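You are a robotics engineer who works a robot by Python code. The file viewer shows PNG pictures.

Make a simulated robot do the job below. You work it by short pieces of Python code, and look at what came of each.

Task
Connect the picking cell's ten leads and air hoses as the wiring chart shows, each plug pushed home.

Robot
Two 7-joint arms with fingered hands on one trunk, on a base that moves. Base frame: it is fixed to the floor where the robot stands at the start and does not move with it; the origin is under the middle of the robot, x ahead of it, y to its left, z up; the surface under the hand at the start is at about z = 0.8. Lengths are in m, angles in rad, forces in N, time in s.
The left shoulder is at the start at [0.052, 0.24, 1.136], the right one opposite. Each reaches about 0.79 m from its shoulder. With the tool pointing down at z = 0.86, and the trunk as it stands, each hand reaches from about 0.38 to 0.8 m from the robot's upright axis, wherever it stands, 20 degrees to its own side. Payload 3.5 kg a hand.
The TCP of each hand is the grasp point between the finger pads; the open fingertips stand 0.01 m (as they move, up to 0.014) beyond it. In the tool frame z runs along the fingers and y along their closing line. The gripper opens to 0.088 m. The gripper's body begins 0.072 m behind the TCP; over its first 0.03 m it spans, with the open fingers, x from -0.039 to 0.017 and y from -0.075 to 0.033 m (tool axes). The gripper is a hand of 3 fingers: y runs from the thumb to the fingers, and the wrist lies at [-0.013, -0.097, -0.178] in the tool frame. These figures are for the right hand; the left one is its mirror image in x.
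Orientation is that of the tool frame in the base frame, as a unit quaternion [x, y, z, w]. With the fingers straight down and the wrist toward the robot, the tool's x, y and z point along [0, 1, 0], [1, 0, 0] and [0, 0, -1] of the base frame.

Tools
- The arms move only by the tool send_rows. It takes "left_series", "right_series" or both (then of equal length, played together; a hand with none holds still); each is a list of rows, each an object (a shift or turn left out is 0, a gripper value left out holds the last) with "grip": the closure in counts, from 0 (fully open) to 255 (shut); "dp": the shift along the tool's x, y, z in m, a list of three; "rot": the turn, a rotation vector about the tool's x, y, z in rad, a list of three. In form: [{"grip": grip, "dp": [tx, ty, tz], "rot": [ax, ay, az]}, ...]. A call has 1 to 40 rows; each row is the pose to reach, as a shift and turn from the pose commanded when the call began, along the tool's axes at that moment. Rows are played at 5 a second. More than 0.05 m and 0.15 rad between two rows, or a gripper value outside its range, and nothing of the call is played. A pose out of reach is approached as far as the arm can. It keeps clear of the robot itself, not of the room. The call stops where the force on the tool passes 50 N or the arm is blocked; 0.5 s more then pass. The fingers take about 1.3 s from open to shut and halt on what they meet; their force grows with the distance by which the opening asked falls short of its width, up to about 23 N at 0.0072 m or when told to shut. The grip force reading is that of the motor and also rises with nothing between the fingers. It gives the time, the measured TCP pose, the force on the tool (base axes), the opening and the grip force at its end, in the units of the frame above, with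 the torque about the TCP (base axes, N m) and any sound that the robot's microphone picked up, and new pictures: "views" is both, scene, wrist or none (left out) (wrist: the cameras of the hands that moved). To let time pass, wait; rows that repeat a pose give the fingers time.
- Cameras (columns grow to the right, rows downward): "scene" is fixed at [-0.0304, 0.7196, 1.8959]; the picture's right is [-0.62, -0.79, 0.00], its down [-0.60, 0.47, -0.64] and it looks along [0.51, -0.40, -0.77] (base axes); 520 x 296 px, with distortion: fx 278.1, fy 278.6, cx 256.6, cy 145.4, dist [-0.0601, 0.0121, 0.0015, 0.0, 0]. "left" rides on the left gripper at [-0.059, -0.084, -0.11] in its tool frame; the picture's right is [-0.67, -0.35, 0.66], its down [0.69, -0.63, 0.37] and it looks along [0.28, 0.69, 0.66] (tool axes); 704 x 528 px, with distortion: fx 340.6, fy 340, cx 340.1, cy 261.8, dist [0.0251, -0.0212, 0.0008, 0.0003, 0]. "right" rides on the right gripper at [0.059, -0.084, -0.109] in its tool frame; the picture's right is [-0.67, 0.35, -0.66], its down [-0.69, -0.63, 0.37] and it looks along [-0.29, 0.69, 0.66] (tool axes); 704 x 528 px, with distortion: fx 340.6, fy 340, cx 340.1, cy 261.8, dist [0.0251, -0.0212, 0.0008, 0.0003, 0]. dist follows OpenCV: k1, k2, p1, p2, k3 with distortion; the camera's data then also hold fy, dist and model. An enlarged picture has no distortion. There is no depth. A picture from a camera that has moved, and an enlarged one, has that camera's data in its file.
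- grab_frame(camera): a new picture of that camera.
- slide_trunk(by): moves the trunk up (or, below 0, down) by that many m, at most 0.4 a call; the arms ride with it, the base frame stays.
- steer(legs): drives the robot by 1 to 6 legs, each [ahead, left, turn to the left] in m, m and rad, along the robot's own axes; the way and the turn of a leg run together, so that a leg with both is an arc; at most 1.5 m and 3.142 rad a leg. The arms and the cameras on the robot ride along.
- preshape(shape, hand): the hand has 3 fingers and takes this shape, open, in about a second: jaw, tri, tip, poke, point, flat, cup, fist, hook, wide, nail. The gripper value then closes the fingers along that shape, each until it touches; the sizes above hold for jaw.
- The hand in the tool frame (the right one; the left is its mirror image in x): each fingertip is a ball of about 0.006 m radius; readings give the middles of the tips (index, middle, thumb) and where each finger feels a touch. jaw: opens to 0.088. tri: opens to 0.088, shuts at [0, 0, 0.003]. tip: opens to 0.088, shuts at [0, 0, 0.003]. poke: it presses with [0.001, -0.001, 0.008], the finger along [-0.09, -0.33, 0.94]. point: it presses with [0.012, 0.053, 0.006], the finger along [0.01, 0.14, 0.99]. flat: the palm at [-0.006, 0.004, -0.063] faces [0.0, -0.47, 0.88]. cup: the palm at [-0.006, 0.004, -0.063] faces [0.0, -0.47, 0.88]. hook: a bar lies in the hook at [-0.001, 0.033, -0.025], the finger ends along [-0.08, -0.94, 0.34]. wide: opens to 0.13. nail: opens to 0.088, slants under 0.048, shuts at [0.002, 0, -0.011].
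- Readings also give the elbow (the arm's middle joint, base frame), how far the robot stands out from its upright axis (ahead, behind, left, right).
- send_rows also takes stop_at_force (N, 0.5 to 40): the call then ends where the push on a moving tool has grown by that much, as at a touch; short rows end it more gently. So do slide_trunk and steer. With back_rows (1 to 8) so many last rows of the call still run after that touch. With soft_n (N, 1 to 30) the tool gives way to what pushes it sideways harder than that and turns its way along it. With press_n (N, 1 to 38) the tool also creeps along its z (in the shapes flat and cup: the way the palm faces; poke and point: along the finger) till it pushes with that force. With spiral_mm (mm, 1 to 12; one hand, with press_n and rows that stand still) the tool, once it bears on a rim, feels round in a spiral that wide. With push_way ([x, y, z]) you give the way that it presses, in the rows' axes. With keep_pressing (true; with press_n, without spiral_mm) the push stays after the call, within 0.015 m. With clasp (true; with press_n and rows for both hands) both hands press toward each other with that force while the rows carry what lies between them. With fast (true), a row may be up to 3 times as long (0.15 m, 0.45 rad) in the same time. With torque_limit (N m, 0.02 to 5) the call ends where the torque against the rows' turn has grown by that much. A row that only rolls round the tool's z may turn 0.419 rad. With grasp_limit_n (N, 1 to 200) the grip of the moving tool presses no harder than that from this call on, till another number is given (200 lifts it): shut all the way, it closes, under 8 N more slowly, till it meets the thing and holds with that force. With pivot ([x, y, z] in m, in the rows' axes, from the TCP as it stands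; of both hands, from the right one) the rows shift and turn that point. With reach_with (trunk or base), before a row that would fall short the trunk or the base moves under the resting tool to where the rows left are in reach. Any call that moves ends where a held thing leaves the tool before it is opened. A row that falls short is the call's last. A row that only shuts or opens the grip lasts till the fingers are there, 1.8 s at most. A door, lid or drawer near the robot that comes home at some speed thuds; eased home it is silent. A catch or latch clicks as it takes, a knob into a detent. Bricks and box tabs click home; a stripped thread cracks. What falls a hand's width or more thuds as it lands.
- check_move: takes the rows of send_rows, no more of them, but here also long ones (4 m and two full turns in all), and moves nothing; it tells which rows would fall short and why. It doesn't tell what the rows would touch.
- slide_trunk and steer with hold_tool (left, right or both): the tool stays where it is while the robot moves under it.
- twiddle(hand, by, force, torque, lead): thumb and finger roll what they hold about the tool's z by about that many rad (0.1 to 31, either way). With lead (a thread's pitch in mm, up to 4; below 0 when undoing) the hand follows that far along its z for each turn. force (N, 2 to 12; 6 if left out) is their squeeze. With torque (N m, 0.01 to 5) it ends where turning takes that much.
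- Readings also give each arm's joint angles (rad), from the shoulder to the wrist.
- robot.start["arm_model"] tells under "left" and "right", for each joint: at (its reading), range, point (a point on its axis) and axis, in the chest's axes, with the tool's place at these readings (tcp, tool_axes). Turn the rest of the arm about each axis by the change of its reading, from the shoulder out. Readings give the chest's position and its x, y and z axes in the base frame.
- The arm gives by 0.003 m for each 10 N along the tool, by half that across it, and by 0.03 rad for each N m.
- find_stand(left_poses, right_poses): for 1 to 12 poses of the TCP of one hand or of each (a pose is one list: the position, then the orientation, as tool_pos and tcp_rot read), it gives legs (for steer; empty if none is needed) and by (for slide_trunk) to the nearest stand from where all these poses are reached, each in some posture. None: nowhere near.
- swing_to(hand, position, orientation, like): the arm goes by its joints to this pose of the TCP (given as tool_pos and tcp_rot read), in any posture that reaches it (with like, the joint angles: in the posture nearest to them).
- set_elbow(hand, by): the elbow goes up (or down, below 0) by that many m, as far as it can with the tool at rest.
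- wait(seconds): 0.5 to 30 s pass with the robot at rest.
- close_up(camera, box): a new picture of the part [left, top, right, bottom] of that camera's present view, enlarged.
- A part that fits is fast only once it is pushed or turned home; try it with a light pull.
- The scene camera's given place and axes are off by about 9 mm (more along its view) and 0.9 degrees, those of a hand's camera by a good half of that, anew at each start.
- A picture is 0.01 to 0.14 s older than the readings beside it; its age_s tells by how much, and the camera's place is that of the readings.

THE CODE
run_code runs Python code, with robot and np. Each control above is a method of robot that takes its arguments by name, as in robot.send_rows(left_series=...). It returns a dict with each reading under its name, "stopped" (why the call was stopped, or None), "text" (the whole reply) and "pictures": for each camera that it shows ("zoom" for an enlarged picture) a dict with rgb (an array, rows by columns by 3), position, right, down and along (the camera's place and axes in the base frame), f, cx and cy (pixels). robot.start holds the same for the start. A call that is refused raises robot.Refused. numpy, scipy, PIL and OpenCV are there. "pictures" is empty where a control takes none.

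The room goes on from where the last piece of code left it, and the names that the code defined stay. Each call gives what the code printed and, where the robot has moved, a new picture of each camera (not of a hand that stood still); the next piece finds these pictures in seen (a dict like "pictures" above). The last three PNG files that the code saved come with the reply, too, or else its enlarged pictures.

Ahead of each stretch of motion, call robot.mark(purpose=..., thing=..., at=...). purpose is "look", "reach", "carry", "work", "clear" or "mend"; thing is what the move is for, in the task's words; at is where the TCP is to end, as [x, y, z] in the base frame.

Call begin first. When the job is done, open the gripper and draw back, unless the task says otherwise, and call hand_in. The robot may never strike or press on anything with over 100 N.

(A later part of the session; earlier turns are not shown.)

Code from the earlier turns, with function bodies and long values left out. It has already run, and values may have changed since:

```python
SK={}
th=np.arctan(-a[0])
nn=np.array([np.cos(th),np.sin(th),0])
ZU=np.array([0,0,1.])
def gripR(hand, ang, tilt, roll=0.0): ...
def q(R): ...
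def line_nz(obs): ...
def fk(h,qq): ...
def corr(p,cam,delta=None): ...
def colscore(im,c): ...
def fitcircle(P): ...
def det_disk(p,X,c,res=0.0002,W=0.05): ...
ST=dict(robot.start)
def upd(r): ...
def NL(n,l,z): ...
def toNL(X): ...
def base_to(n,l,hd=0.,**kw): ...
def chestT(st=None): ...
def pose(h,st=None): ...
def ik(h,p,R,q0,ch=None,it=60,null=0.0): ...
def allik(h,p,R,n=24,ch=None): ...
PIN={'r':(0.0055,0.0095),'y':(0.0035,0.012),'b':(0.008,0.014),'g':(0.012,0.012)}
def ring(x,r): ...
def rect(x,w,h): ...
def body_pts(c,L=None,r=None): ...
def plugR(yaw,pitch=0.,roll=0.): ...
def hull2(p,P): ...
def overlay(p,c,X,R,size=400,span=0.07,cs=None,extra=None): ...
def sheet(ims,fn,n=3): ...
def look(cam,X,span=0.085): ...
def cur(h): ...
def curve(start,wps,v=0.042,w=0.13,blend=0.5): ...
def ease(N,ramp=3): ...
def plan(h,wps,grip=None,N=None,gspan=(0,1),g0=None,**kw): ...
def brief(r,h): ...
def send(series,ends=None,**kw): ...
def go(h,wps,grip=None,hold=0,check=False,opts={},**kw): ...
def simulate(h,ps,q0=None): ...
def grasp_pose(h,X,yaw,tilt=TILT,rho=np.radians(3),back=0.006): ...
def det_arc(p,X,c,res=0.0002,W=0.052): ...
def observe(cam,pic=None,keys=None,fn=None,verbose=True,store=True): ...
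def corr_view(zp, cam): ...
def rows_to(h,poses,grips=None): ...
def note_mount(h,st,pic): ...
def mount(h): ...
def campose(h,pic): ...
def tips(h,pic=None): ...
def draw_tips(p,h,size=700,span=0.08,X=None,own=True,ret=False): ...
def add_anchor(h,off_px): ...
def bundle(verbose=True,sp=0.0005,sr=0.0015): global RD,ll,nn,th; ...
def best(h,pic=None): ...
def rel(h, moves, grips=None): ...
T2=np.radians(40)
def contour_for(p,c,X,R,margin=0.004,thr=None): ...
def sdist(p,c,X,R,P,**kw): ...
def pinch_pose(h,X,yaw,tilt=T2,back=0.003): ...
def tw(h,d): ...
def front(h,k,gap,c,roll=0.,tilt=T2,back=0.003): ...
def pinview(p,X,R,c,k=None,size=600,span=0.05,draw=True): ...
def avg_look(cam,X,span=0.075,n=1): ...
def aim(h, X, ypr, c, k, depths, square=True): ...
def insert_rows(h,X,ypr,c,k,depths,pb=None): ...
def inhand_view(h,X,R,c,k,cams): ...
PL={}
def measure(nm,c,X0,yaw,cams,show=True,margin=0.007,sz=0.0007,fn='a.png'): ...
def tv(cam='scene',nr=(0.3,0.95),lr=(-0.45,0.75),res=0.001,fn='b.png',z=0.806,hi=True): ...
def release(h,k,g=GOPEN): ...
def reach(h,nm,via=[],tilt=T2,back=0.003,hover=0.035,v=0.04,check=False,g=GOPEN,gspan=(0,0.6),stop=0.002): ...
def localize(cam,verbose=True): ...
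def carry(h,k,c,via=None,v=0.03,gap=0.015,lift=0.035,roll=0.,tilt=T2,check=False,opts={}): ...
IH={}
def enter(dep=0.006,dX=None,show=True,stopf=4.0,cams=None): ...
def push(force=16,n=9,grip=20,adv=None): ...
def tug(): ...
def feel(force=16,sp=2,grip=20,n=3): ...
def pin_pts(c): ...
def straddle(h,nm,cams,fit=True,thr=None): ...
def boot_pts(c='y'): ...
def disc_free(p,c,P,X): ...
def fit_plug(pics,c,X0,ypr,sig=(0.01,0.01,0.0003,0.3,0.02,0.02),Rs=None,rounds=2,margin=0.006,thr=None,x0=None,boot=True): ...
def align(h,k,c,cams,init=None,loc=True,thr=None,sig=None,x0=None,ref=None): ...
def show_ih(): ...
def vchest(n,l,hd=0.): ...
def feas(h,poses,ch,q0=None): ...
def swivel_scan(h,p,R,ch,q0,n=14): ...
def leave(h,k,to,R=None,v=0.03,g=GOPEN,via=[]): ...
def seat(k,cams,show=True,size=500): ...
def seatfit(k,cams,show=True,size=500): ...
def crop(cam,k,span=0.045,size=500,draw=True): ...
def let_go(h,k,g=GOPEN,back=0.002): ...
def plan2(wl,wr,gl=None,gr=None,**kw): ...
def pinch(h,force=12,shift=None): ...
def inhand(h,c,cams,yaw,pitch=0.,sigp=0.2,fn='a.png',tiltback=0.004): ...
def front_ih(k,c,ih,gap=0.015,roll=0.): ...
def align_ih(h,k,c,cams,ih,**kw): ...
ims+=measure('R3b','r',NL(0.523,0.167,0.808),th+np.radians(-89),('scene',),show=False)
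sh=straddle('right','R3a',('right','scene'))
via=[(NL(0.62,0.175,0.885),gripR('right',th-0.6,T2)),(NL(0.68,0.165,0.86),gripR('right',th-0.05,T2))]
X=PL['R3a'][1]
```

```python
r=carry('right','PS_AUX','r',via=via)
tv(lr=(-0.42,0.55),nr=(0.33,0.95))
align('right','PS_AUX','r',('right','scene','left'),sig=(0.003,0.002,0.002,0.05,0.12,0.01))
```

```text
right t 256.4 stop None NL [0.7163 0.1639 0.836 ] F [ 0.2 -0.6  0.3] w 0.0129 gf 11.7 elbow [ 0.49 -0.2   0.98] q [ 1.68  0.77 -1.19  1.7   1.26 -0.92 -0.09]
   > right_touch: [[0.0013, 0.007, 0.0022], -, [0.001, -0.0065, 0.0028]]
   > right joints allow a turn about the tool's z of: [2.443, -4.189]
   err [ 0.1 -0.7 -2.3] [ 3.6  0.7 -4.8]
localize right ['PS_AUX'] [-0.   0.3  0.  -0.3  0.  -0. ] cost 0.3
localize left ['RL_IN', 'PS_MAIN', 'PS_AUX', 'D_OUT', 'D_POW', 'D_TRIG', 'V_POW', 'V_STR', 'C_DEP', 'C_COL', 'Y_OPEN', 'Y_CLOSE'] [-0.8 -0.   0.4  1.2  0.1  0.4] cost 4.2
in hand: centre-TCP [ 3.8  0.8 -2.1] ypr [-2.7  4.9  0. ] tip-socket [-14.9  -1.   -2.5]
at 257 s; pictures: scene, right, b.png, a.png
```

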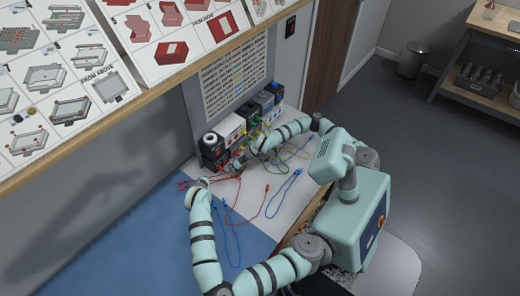

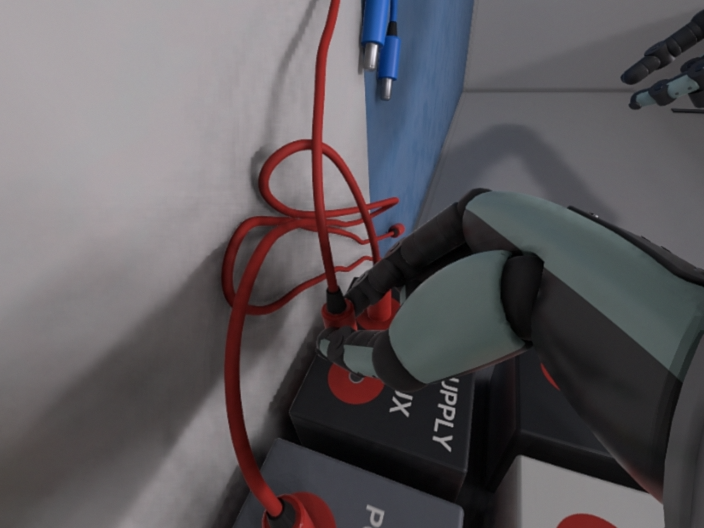

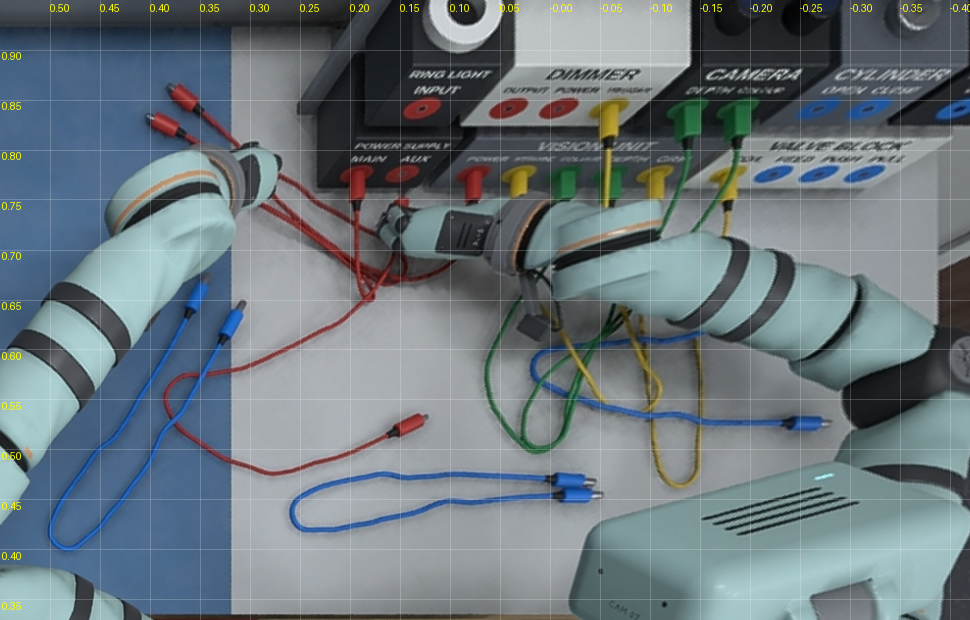

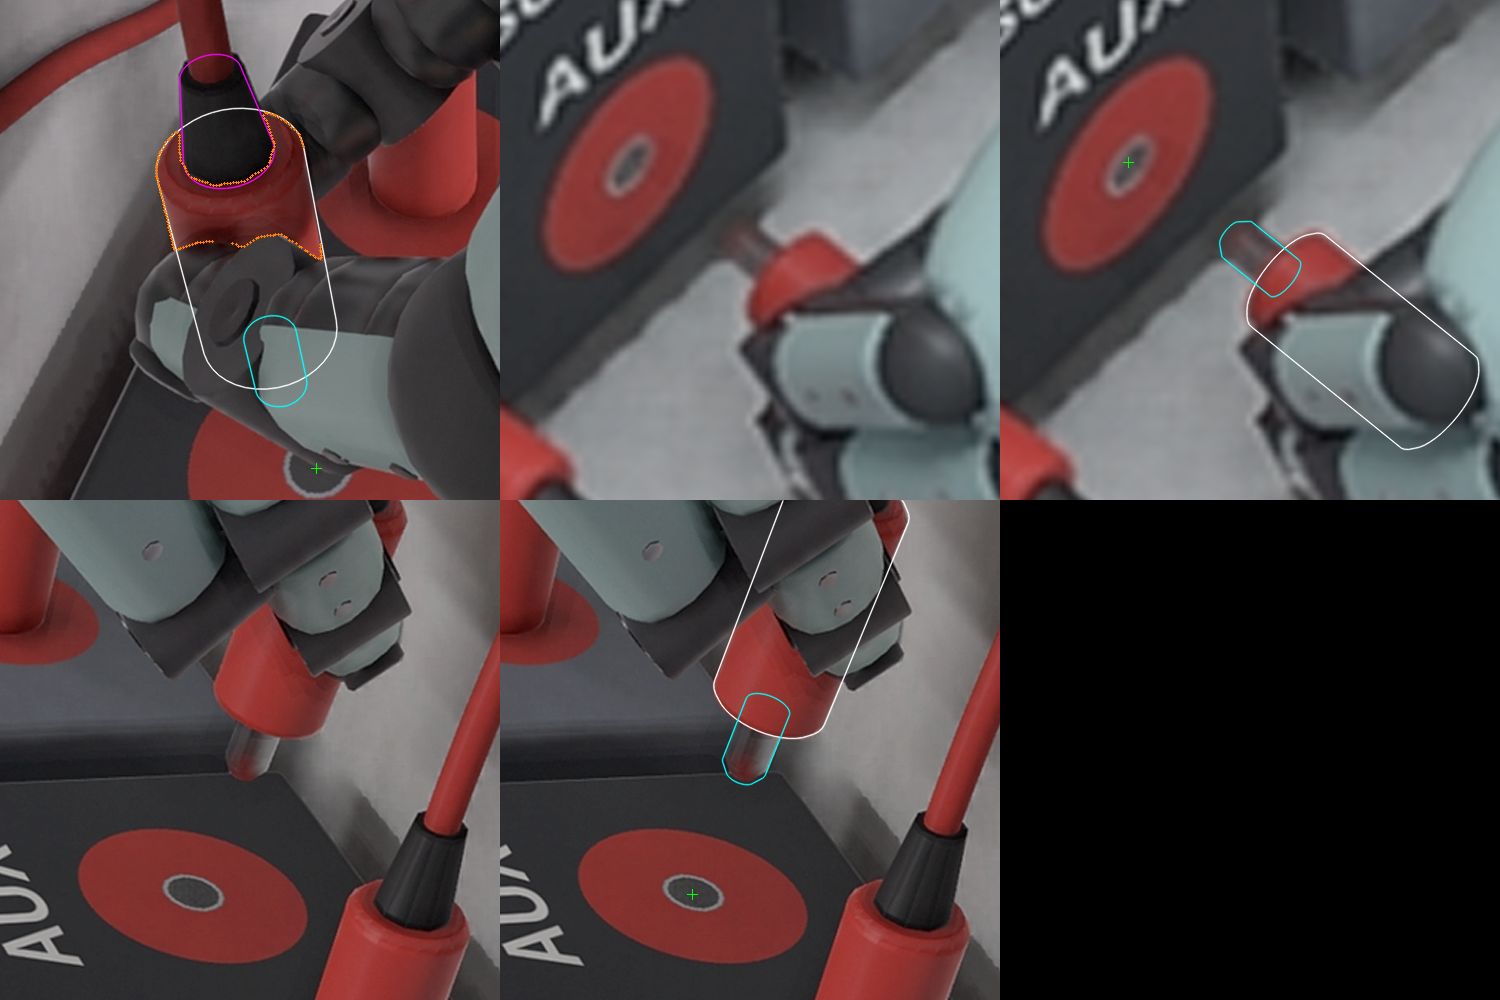

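```python
r=enter(dep=0.006,cams=['right','scene','left'])
```

```text
right t 258.9 stop stopped in row 9 (right hand): the force on the tool changed by as much as was asked; the commanded pose now lies on the row's line, as far along as the tool got NL [0.7347 0.1637 0.8414] F [-1.8 -0.9 -0.5] w 0.0129 gf 12.0 elbow [ 0.5  -0.19  0.99] q [ 1.73  0.74 -1.18  1.54  1.54 -0.9  -0.34]
   > right_touch: [[0.0006, 0.0063, 0.0018], -, [0.0016, -0.0067, 0.0026]]
   > right joints allow a turn about the tool's z of: [2.618, -3.84]
   > stopped in row 9 (right hand): the force on the tool changed by as much as was asked; the commanded pose now lies on the row's line, as far along as the tool got
tip now [ 3.9  0.5 -0.7] tips [0.001, 0.0101, 0.0028] [0.0005, -0.0102, 0.0025]
at 259 s; pictures: scene, right, a.png
```

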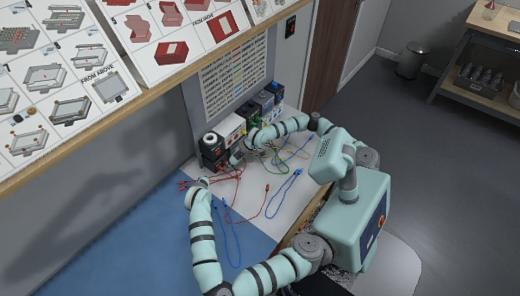

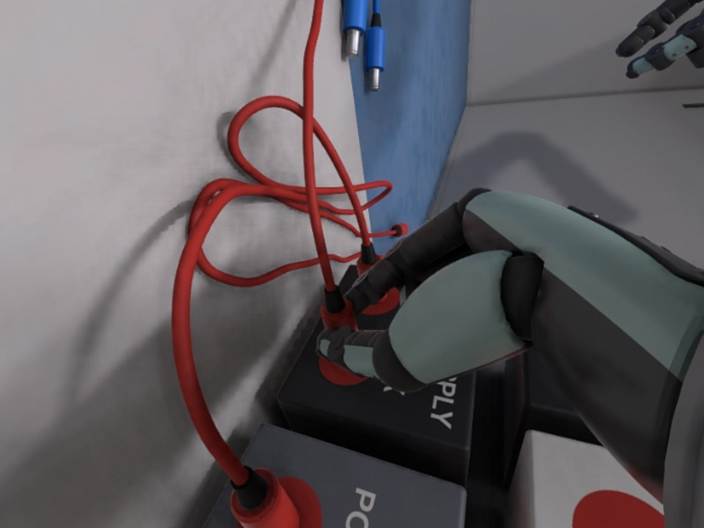

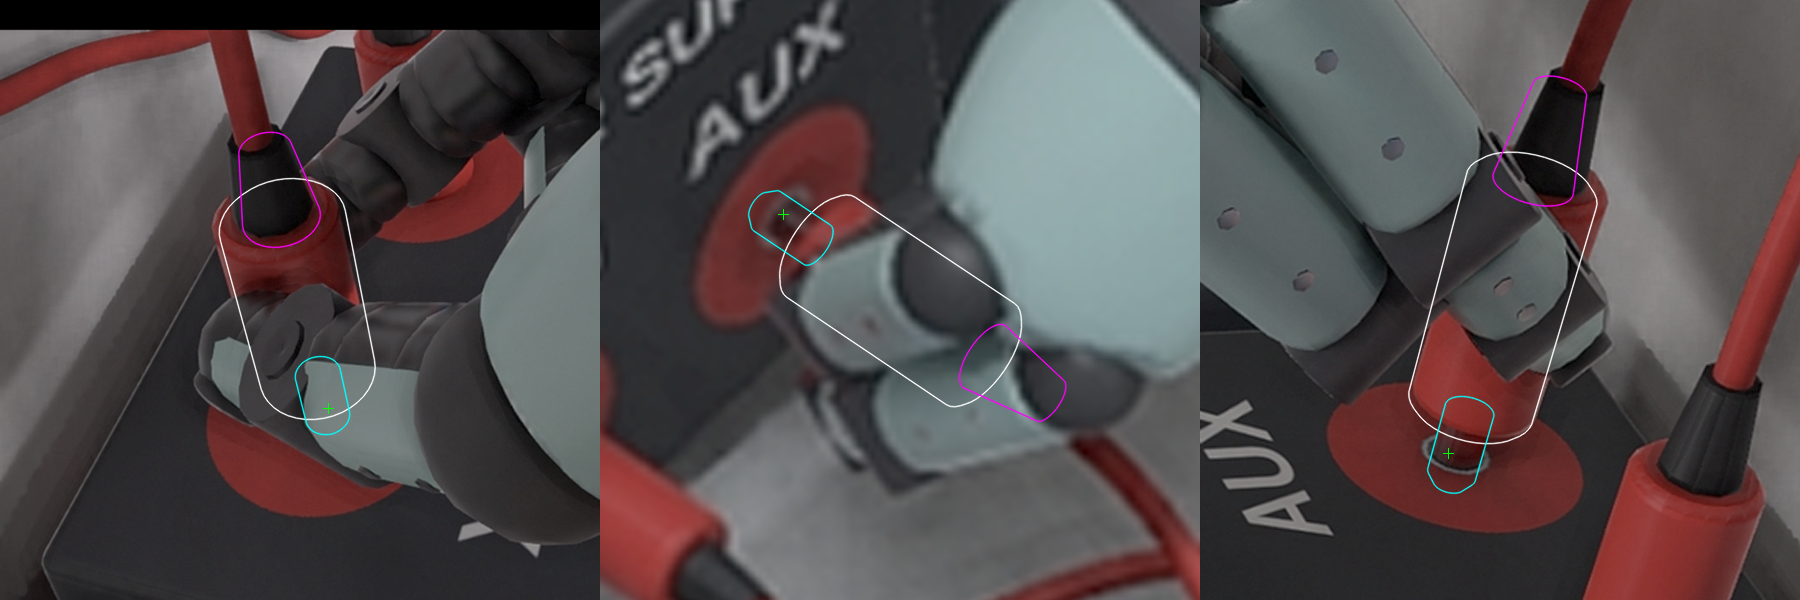

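```python
ok=push(17,n=9,grip=18); print(ok)
for cm in ('right','left'): localize(cm)
ims=[crop('left','PS_AUX',size=400)]
ims+=measure('R3b','r',NL(0.523,0.142,0.808),th+np.radians(-63),('scene',),show=False)
sheet(ims,'a.png')
tv(lr=(0.1,0.55),nr=(0.38,0.72),res=0.0004)
```

```text
right t 260.9 stop None NL [0.7431 0.1638 0.8424] F [-12.3  -0.9  -0.4] w 0.0117 gf 17.4 elbow [ 0.5  -0.18  0.98] q [ 1.73  0.72 -1.18  1.48  1.58 -0.9  -0.4 ]
   > left_mean force: [0.02, 0.06, 0.04]
   > right_mean force: [-11.41, -2.7, 0.11]
   > right_touch: [[0.0009, 0.0079, 0.0024], -, [0.0019, -0.0058, 0.0023]]
   > right joints allow a turn about the tool's z of: [2.618, -1.92]
   > heard: snap
TCP to face 14.5 tips [0.0007, 0.0103, 0.0035] [0.0026, -0.0095, 0.0011]
True
localize right ['PS_MAIN', 'PS_AUX', 'V_POW'] [ 1.2  0.6  0.9 -0.4  0.3 -1. ] cost 4.3
localize left ['RL_IN', 'PS_MAIN', 'PS_AUX', 'D_OUT', 'D_POW', 'D_TRIG', 'B_COIL'] [-1.6 -0.7 -0.7  1.8 -1.6 -0.4] cost 6.1
R3b NL [0.5229 0.1416 0.808 ] yaw rel -61.7
at 261 s; pictures: scene, right, a.png, b.png
```

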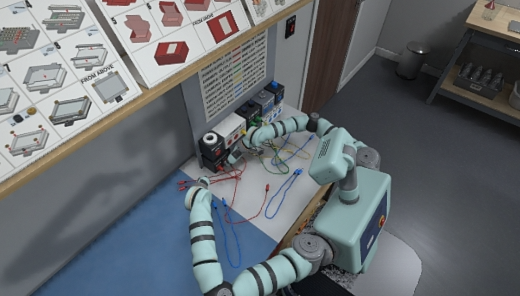

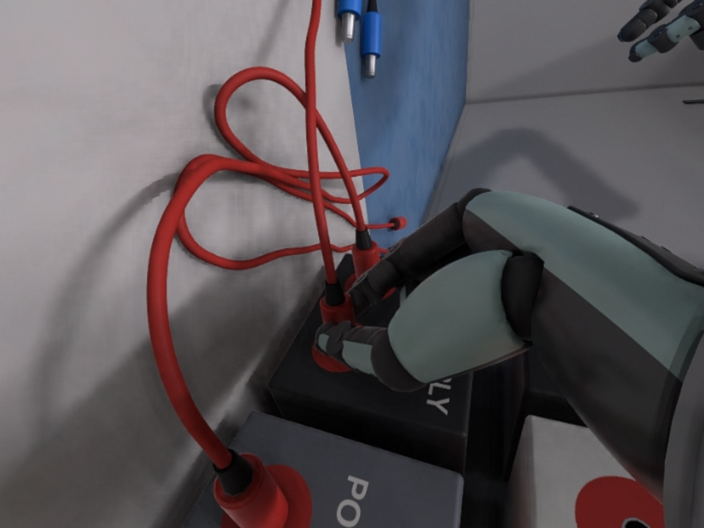

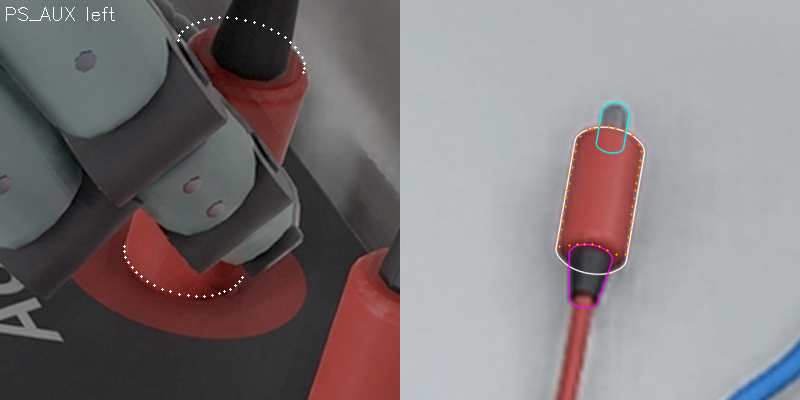

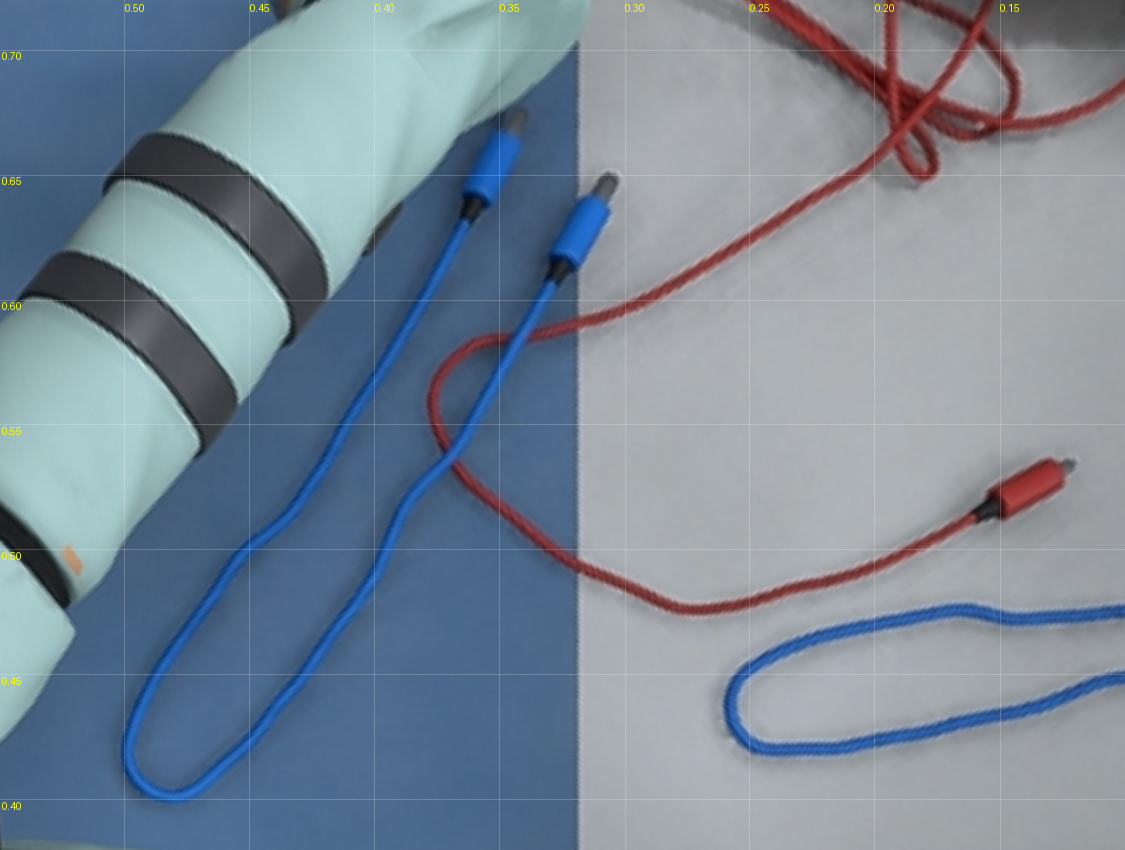

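```python
let_go('right','PS_AUX')
r=reach('right','R3b',via=[(NL(0.66,0.155,0.89),gripR('right',th-0.2,T2))],back=0.004,stop=0.005,hover=0.04,g=191)
sh=straddle('right','R3b',('right','scene')); print(toNL(sh)*1000)
localize('left'); sheet([crop('left','PS_AUX'),crop('scene','PS_AUX'),crop('left','PS_MAIN')],'c.png')
```

```text
right t 263.2 stop None NL [0.7316 0.1615 0.8618] F [-0.1  0.3  0. ] w 0.0201 gf 0.2 elbow [ 0.5  -0.19  1.  ] q [ 1.76  0.76 -1.17  1.56  1.58 -0.94 -0.33]
   > right joints allow a turn about the tool's z of: [2.793, -3.84]
right t 266.1 stop None NL [0.5204 0.1453 0.8129] F [0.4 0.1 0.6] w 0.0201 gf 0.0 elbow [ 0.49 -0.04  1.09] q [ 2.23  0.37 -1.69  2.11  1.84 -2.24  2.3 ]
   > right joints allow a turn about the tool's z of: [0.349, -2.443]
   err [-0.7  0.2 -1.6] [ 1.2 -3.3  1.9]
refit [0.5233 0.1409 0.8068] -62.0
tips vs plug [[-2.4, 16.0, 4.5], [-2.0, -18.5, 3.7]] hand yaw -61.4
[ 1.6955 -0.4536  0.    ]
localize left ['RL_IN', 'PS_MAIN', 'PS_AUX', 'D_OUT', 'D_POW', 'D_TRIG', 'V_POW', 'V_STR', 'V_COL', 'V_DEP', 'V_GRIP', 'C_DEP', 'C_COL', 'B_COIL', 'B_FEED', 'B_PUSH', 'Y_OPEN', 'Y_CLOSE'] [0.3 1.2 0.9 0.2 0.8 0.8] cost 6.0
at 266 s; pictures: scene, right, a.png, c.png
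```

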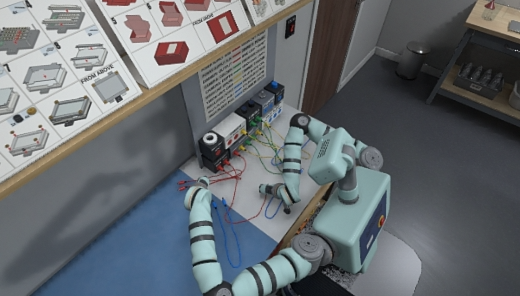

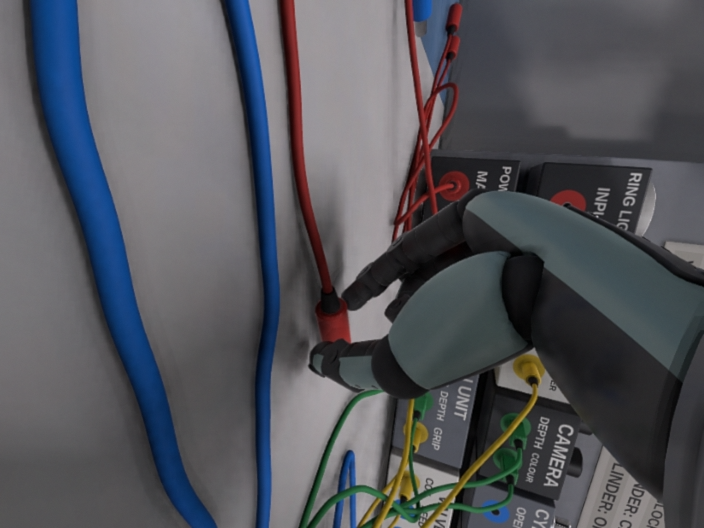

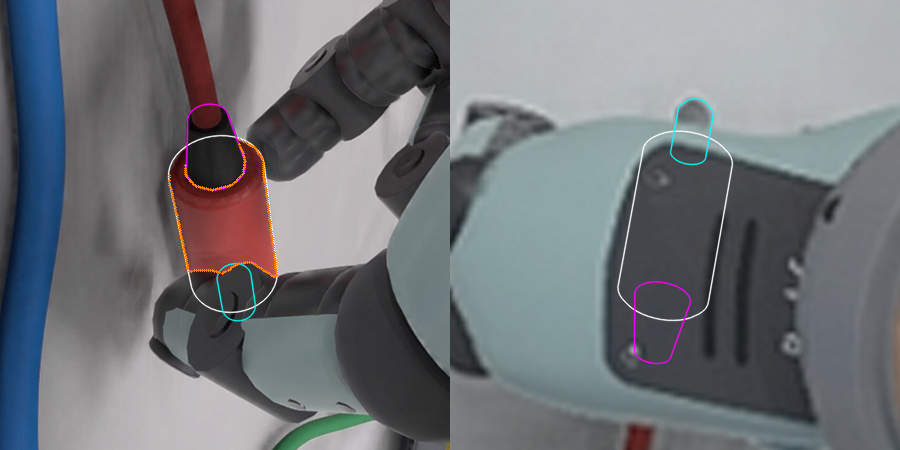

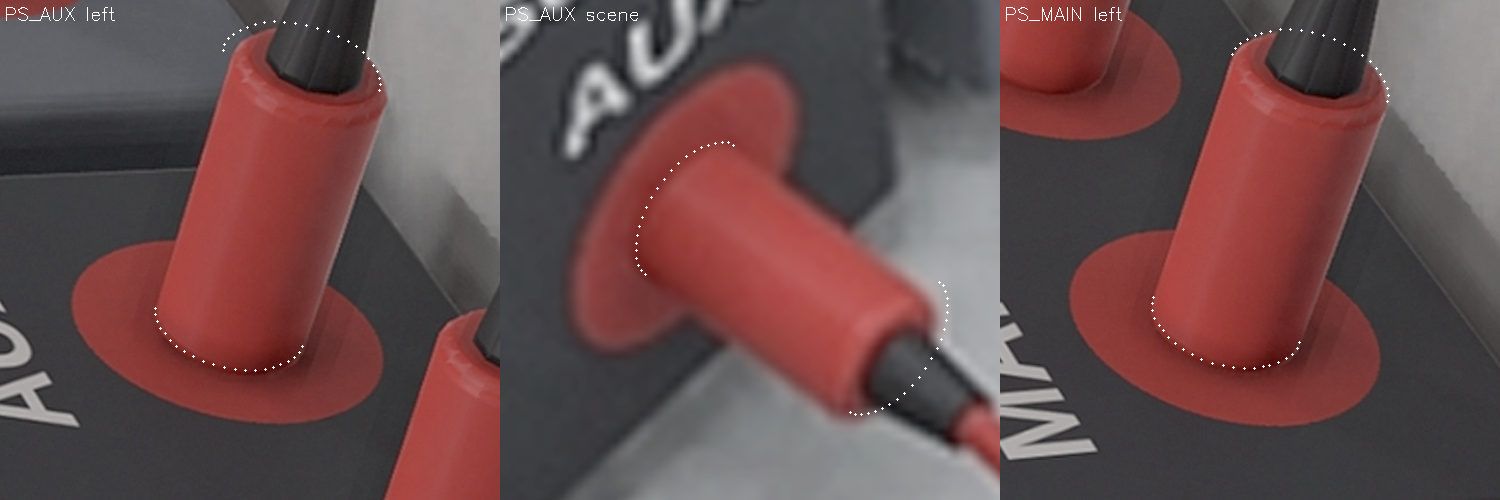

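```python
seatfit('PS_AUX',('left','scene'),show=False); seatfit('PS_MAIN',('left','scene'),show=False)
robot.mark(purpose='reach',thing='red lead plug',at=[float(v) for v in NL(0.521,0.145,0.81)])
r=pinch('right',shift=nn*0.001)
via=[(NL(0.60,0.125,0.93),gripR('right',th-0.5,T2)),(NL(0.675,0.085,0.955),gripR('right',th-0.05,T2))]
carry('right','D_POW','r',via=via,check=True)
X=PL['R3b'][1]
sheet([overlay(corr_view(look(cm,X,0.08),cm),'r',X,plugR(PL['R3b'][2]),450,0.07) for cm in ('right',)],'a.png')
```

```text
PS_AUX shoulder - socket [0.3 0.3 0.2] ypr [-0.8  1.9 -0. ]
PS_MAIN shoulder - socket [0.4 0.4 0.3] ypr [ 2.   1.8 -0. ]
right t 268.6 stop None NL [0.5226 0.1456 0.8099] F [-0.3 -0.9  3.1] w 0.0126 gf 11.3 elbow [ 0.5  -0.04  1.09] q [ 2.22  0.37 -1.69  2.1   1.82 -2.23  2.3 ]
   > left_mean force: [-0.12, -0.05, -0.2]
   > right_mean force: [-0.07, -0.31, 1.31]
   > right_touch: [[0.0013, 0.0082, 0.005], -, [-0.0001, -0.0061, 0.0022]]
   > right joints allow a turn about the tool's z of: [0.349, -2.443]
tips [[-0.0006, 0.011, 0.0026], [-0.0071, -0.0026, -0.05], [0.0001, -0.0102, 0.0021]]
12 rows; every row is in reach
right fingertips at the last pose, as now bent (base frame): [[0.674, 0.262, 0.935], [0.65, 0.243, 0.979], [0.679, 0.242, 0.935]]
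(array([ 1.6288,  0.9627, -0.8454,  1.7749,  1.6398, -1.1953, -0.2959]), np.float64(0.00013403487803213384), array([ 0.4755, -0.2544,  0.9918]))
at 269 s; pictures: scene, right, a.png
```

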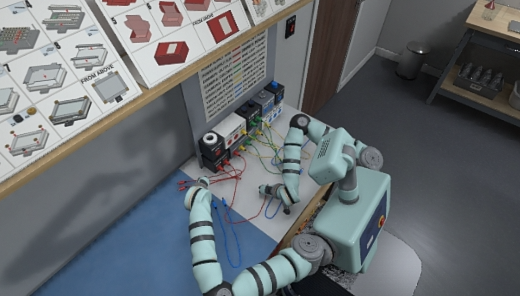

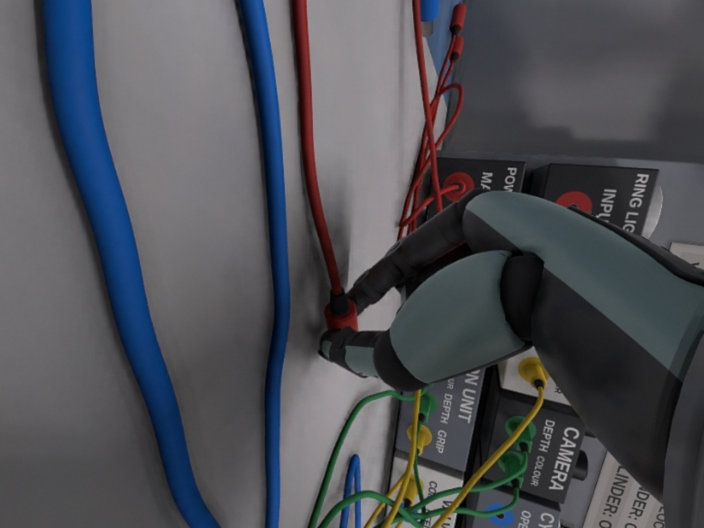

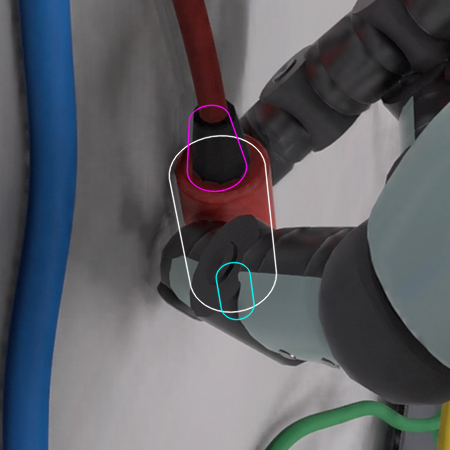

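```python
r=carry('right','D_POW','r',via=via)
tv(lr=(-0.42,0.55),nr=(0.33,0.95))
align('right','D_POW','r',('right','scene','left'),sig=(0.003,0.002,0.002,0.05,0.12,0.01))
```

```text
right t 271.4 stop None NL [0.7168 0.0774 0.9372] F [-0.1  0.1 -0.3] w 0.0126 gf 11.7 elbow [ 0.47 -0.26  1.  ] q [ 1.65  0.98 -0.88  1.79  1.64 -1.17 -0.28]
   > right_touch: [[0.0016, 0.0075, 0.003], -, [0.0013, -0.006, 0.0031]]
   > right joints allow a turn about the tool's z of: [2.967, -3.84]
   err [ 0.6 -1.3 -1.2] [-1.7  3.9 -7. ]
localize right ['RL_IN', 'PS_MAIN', 'PS_AUX', 'D_POW', 'D_TRIG', 'V_POW', 'V_STR', 'V_COL'] [-0.6 -0.5  0.4  0.7  0.  -0.5] cost 2.7
localize left ['RL_IN', 'PS_MAIN', 'PS_AUX', 'D_OUT', 'D_POW', 'D_TRIG', 'V_POW', 'V_STR', 'V_COL', 'V_DEP', 'V_GRIP', 'B_COIL', 'B_PUSH'] [0.3 1.1 0.6 0.1 0.8 0.5] cost 4.3
in hand: centre-TCP [ 2.8  1.7 -4.4] ypr [-2.   5.8  0. ] tip-socket [-14.9  -0.5  -2.8]
at 272 s; pictures: scene, right, b.png, a.png
```

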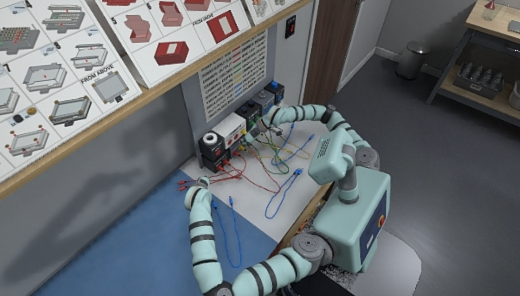

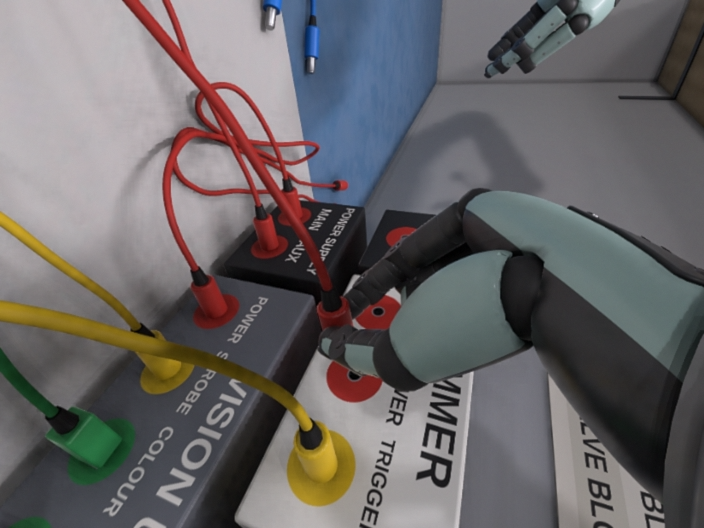

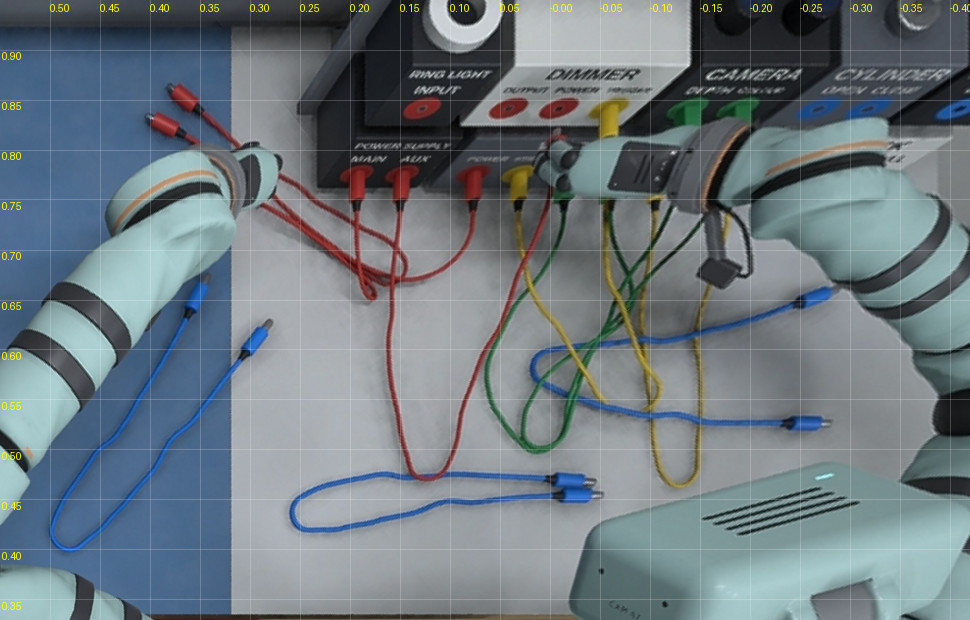

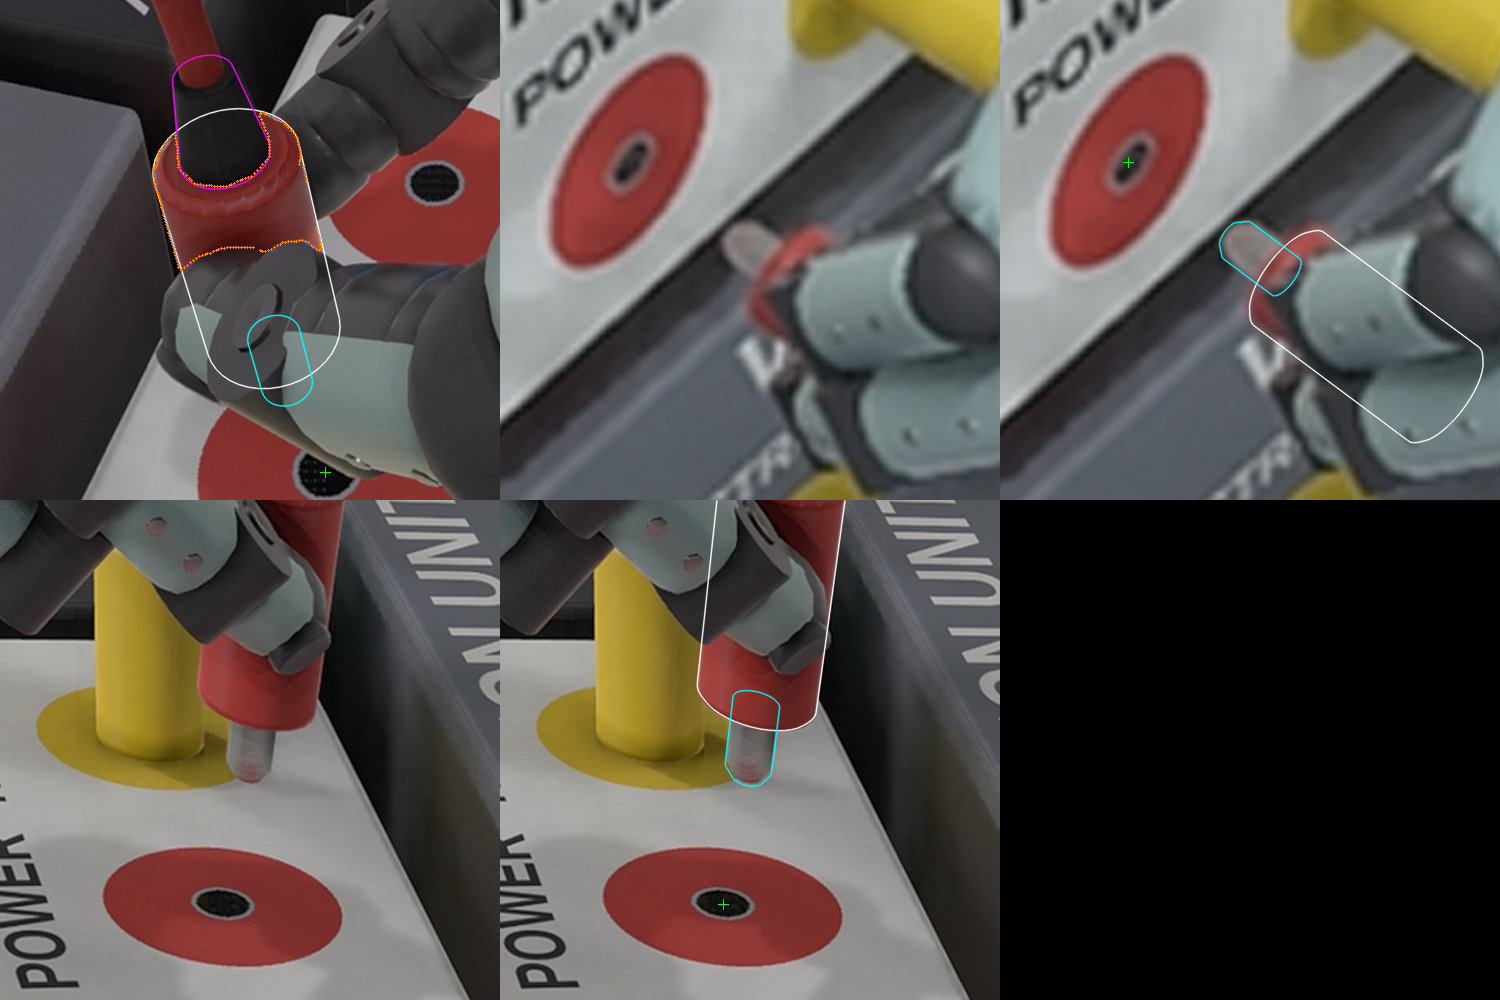

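```python
r=enter(dep=0.006,cams=['right','scene','left'])
```

```text
right t 274.0 stop stopped in row 9 (right hand): the force on the tool changed by as much as was asked; the commanded pose now lies on the row's line, as far along as the tool got NL [0.7349 0.0771 0.9421] F [-1.4 -1.   0.5] w 0.0132 gf 12.5 elbow [ 0.48 -0.24  1.01] q [ 1.7   0.93 -0.88  1.6   1.84 -1.24 -0.42]
   > right_touch: [[0.0021, 0.0065, 0.003], -, [0.0016, -0.0059, 0.0032]]
   > right joints allow a turn about the tool's z of: [3.142, -3.665]
   > stopped in row 9 (right hand): the force on the tool changed by as much as was asked; the commanded pose now lies on the row's line, as far along as the tool got
tip now [ 3.   0.9 -1.4] tips [0.0022, 0.0104, 0.0023] [0.0013, -0.0104, 0.0025]
at 274 s; pictures: scene, right, a.png
```

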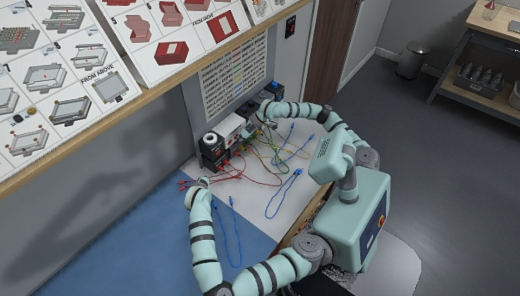

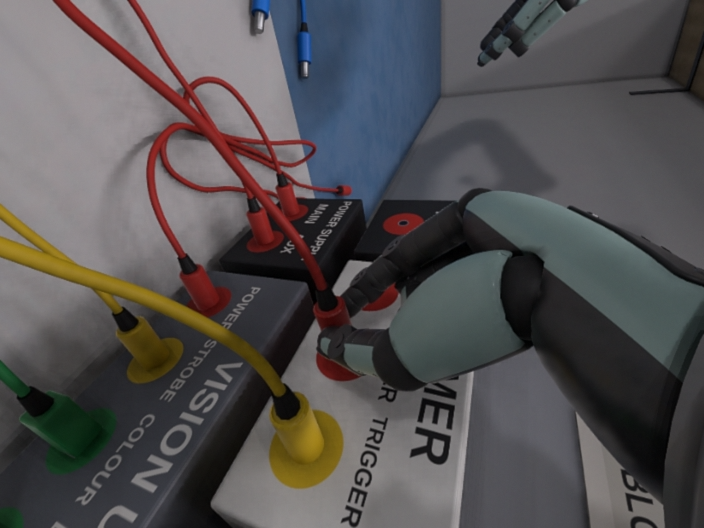

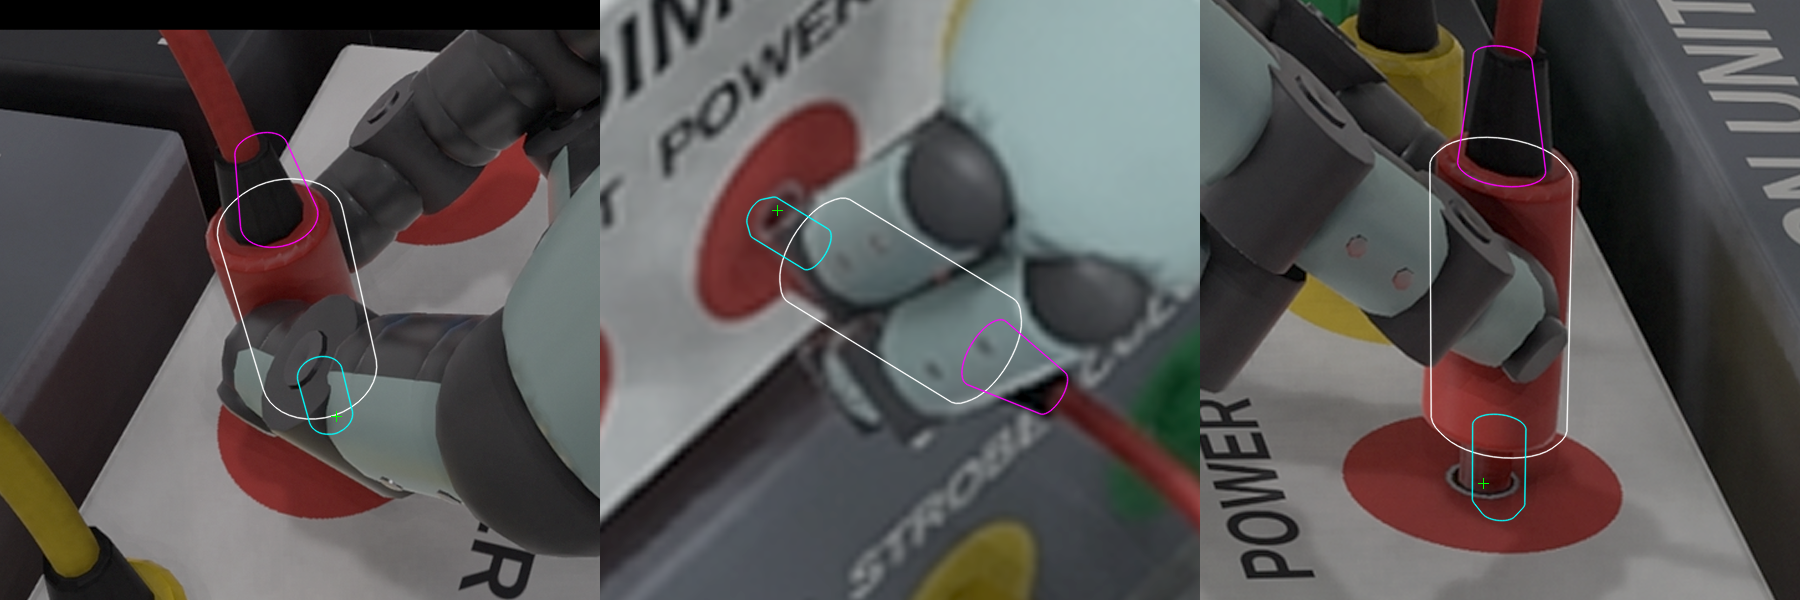

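```python
def push2(force=16,n=9,grip=20,adv=None,side=np.zeros(3)):
    h,k,c=IH['h'],IH['k'],IH['c']; rem=max(0,PIN[c][1]-IH['depth']-0.001) if adv is None else adv
    mv=[nn*rem*min(1,(i+1)/5)+side*min(1,(i+1)/2) for i in range(n)]
    r=send({h:rel(h,mv,[255]*n)},press_n=force,push_way=tw(h,nn),grasp_limit_n=grip)
    print('TCP to face',round((SK[k]-best(h)[0])@nn*1000,1),'tips',ST[h+'_fingertips'][0],ST[h+'_fingertips'][2]); return 'heard' in r['text']
ok=push2(17,n=9,grip=18,side=ZU*0.0008); print(ok)
for cm in ('right','left'): localize(cm)
ims=[crop('left','D_POW',size=400)]
ims+=measure('R1a','r',NL(0.852,0.367,0.808),th+np.radians(50),('scene','left'),show=False)
ims+=measure('R1b','r',NL(0.826,0.388,0.808),th+np.radians(60),('scene','left'),show=False)
sheet(ims,'a.png')
tv(lr=(0.05,0.5),nr=(0.6,0.92),res=0.0004)
```

```text
right t 276.0 stop None NL [0.7436 0.0785 0.9437] F [-12.2  -1.6   1.1] w 0.0115 gf 18.0 elbow [ 0.48 -0.23  1.  ] q [ 1.71  0.9  -0.87  1.53  1.86 -1.25 -0.47]
   > left_mean force: [0.09, 0.12, 0.04]
   > right_mean force: [-10.2, -3.43, 0.97]
   > right_touch: [[0.0019, 0.007, 0.0028], -, [0.0028, -0.0045, 0.0028]]
   > right joints allow a turn about the tool's z of: [3.142, -3.665]
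   > heard: snap
TCP to face 12.9 tips [0.0022, 0.0104, 0.0023] [0.0031, -0.0087, 0.0021]
True
localize right ['RL_IN', 'PS_MAIN', 'PS_AUX', 'D_OUT', 'D_POW', 'D_TRIG', 'V_POW', 'V_STR', 'V_COL'] [ 0.   0.2  0.6  0.1 -0.4 -0.3] cost 1.7
localize left ['RL_IN', 'PS_MAIN', 'PS_AUX', 'D_OUT', 'D_POW', 'V_POW', 'V_STR', 'V_COL', 'V_DEP', 'V_GRIP', 'C_COL', 'B_COIL', 'Y_OPEN', 'Y_CLOSE'] [-1.  -0.1 -0.4  1.9 -0.9  0.7] cost 4.3
R1a NL [0.85   0.3658 0.8073] yaw rel 51.7
R1b NL [0.8234 0.3855 0.8074] yaw rel 62.8
at 276 s; pictures: scene, right, a.png, b.png
```

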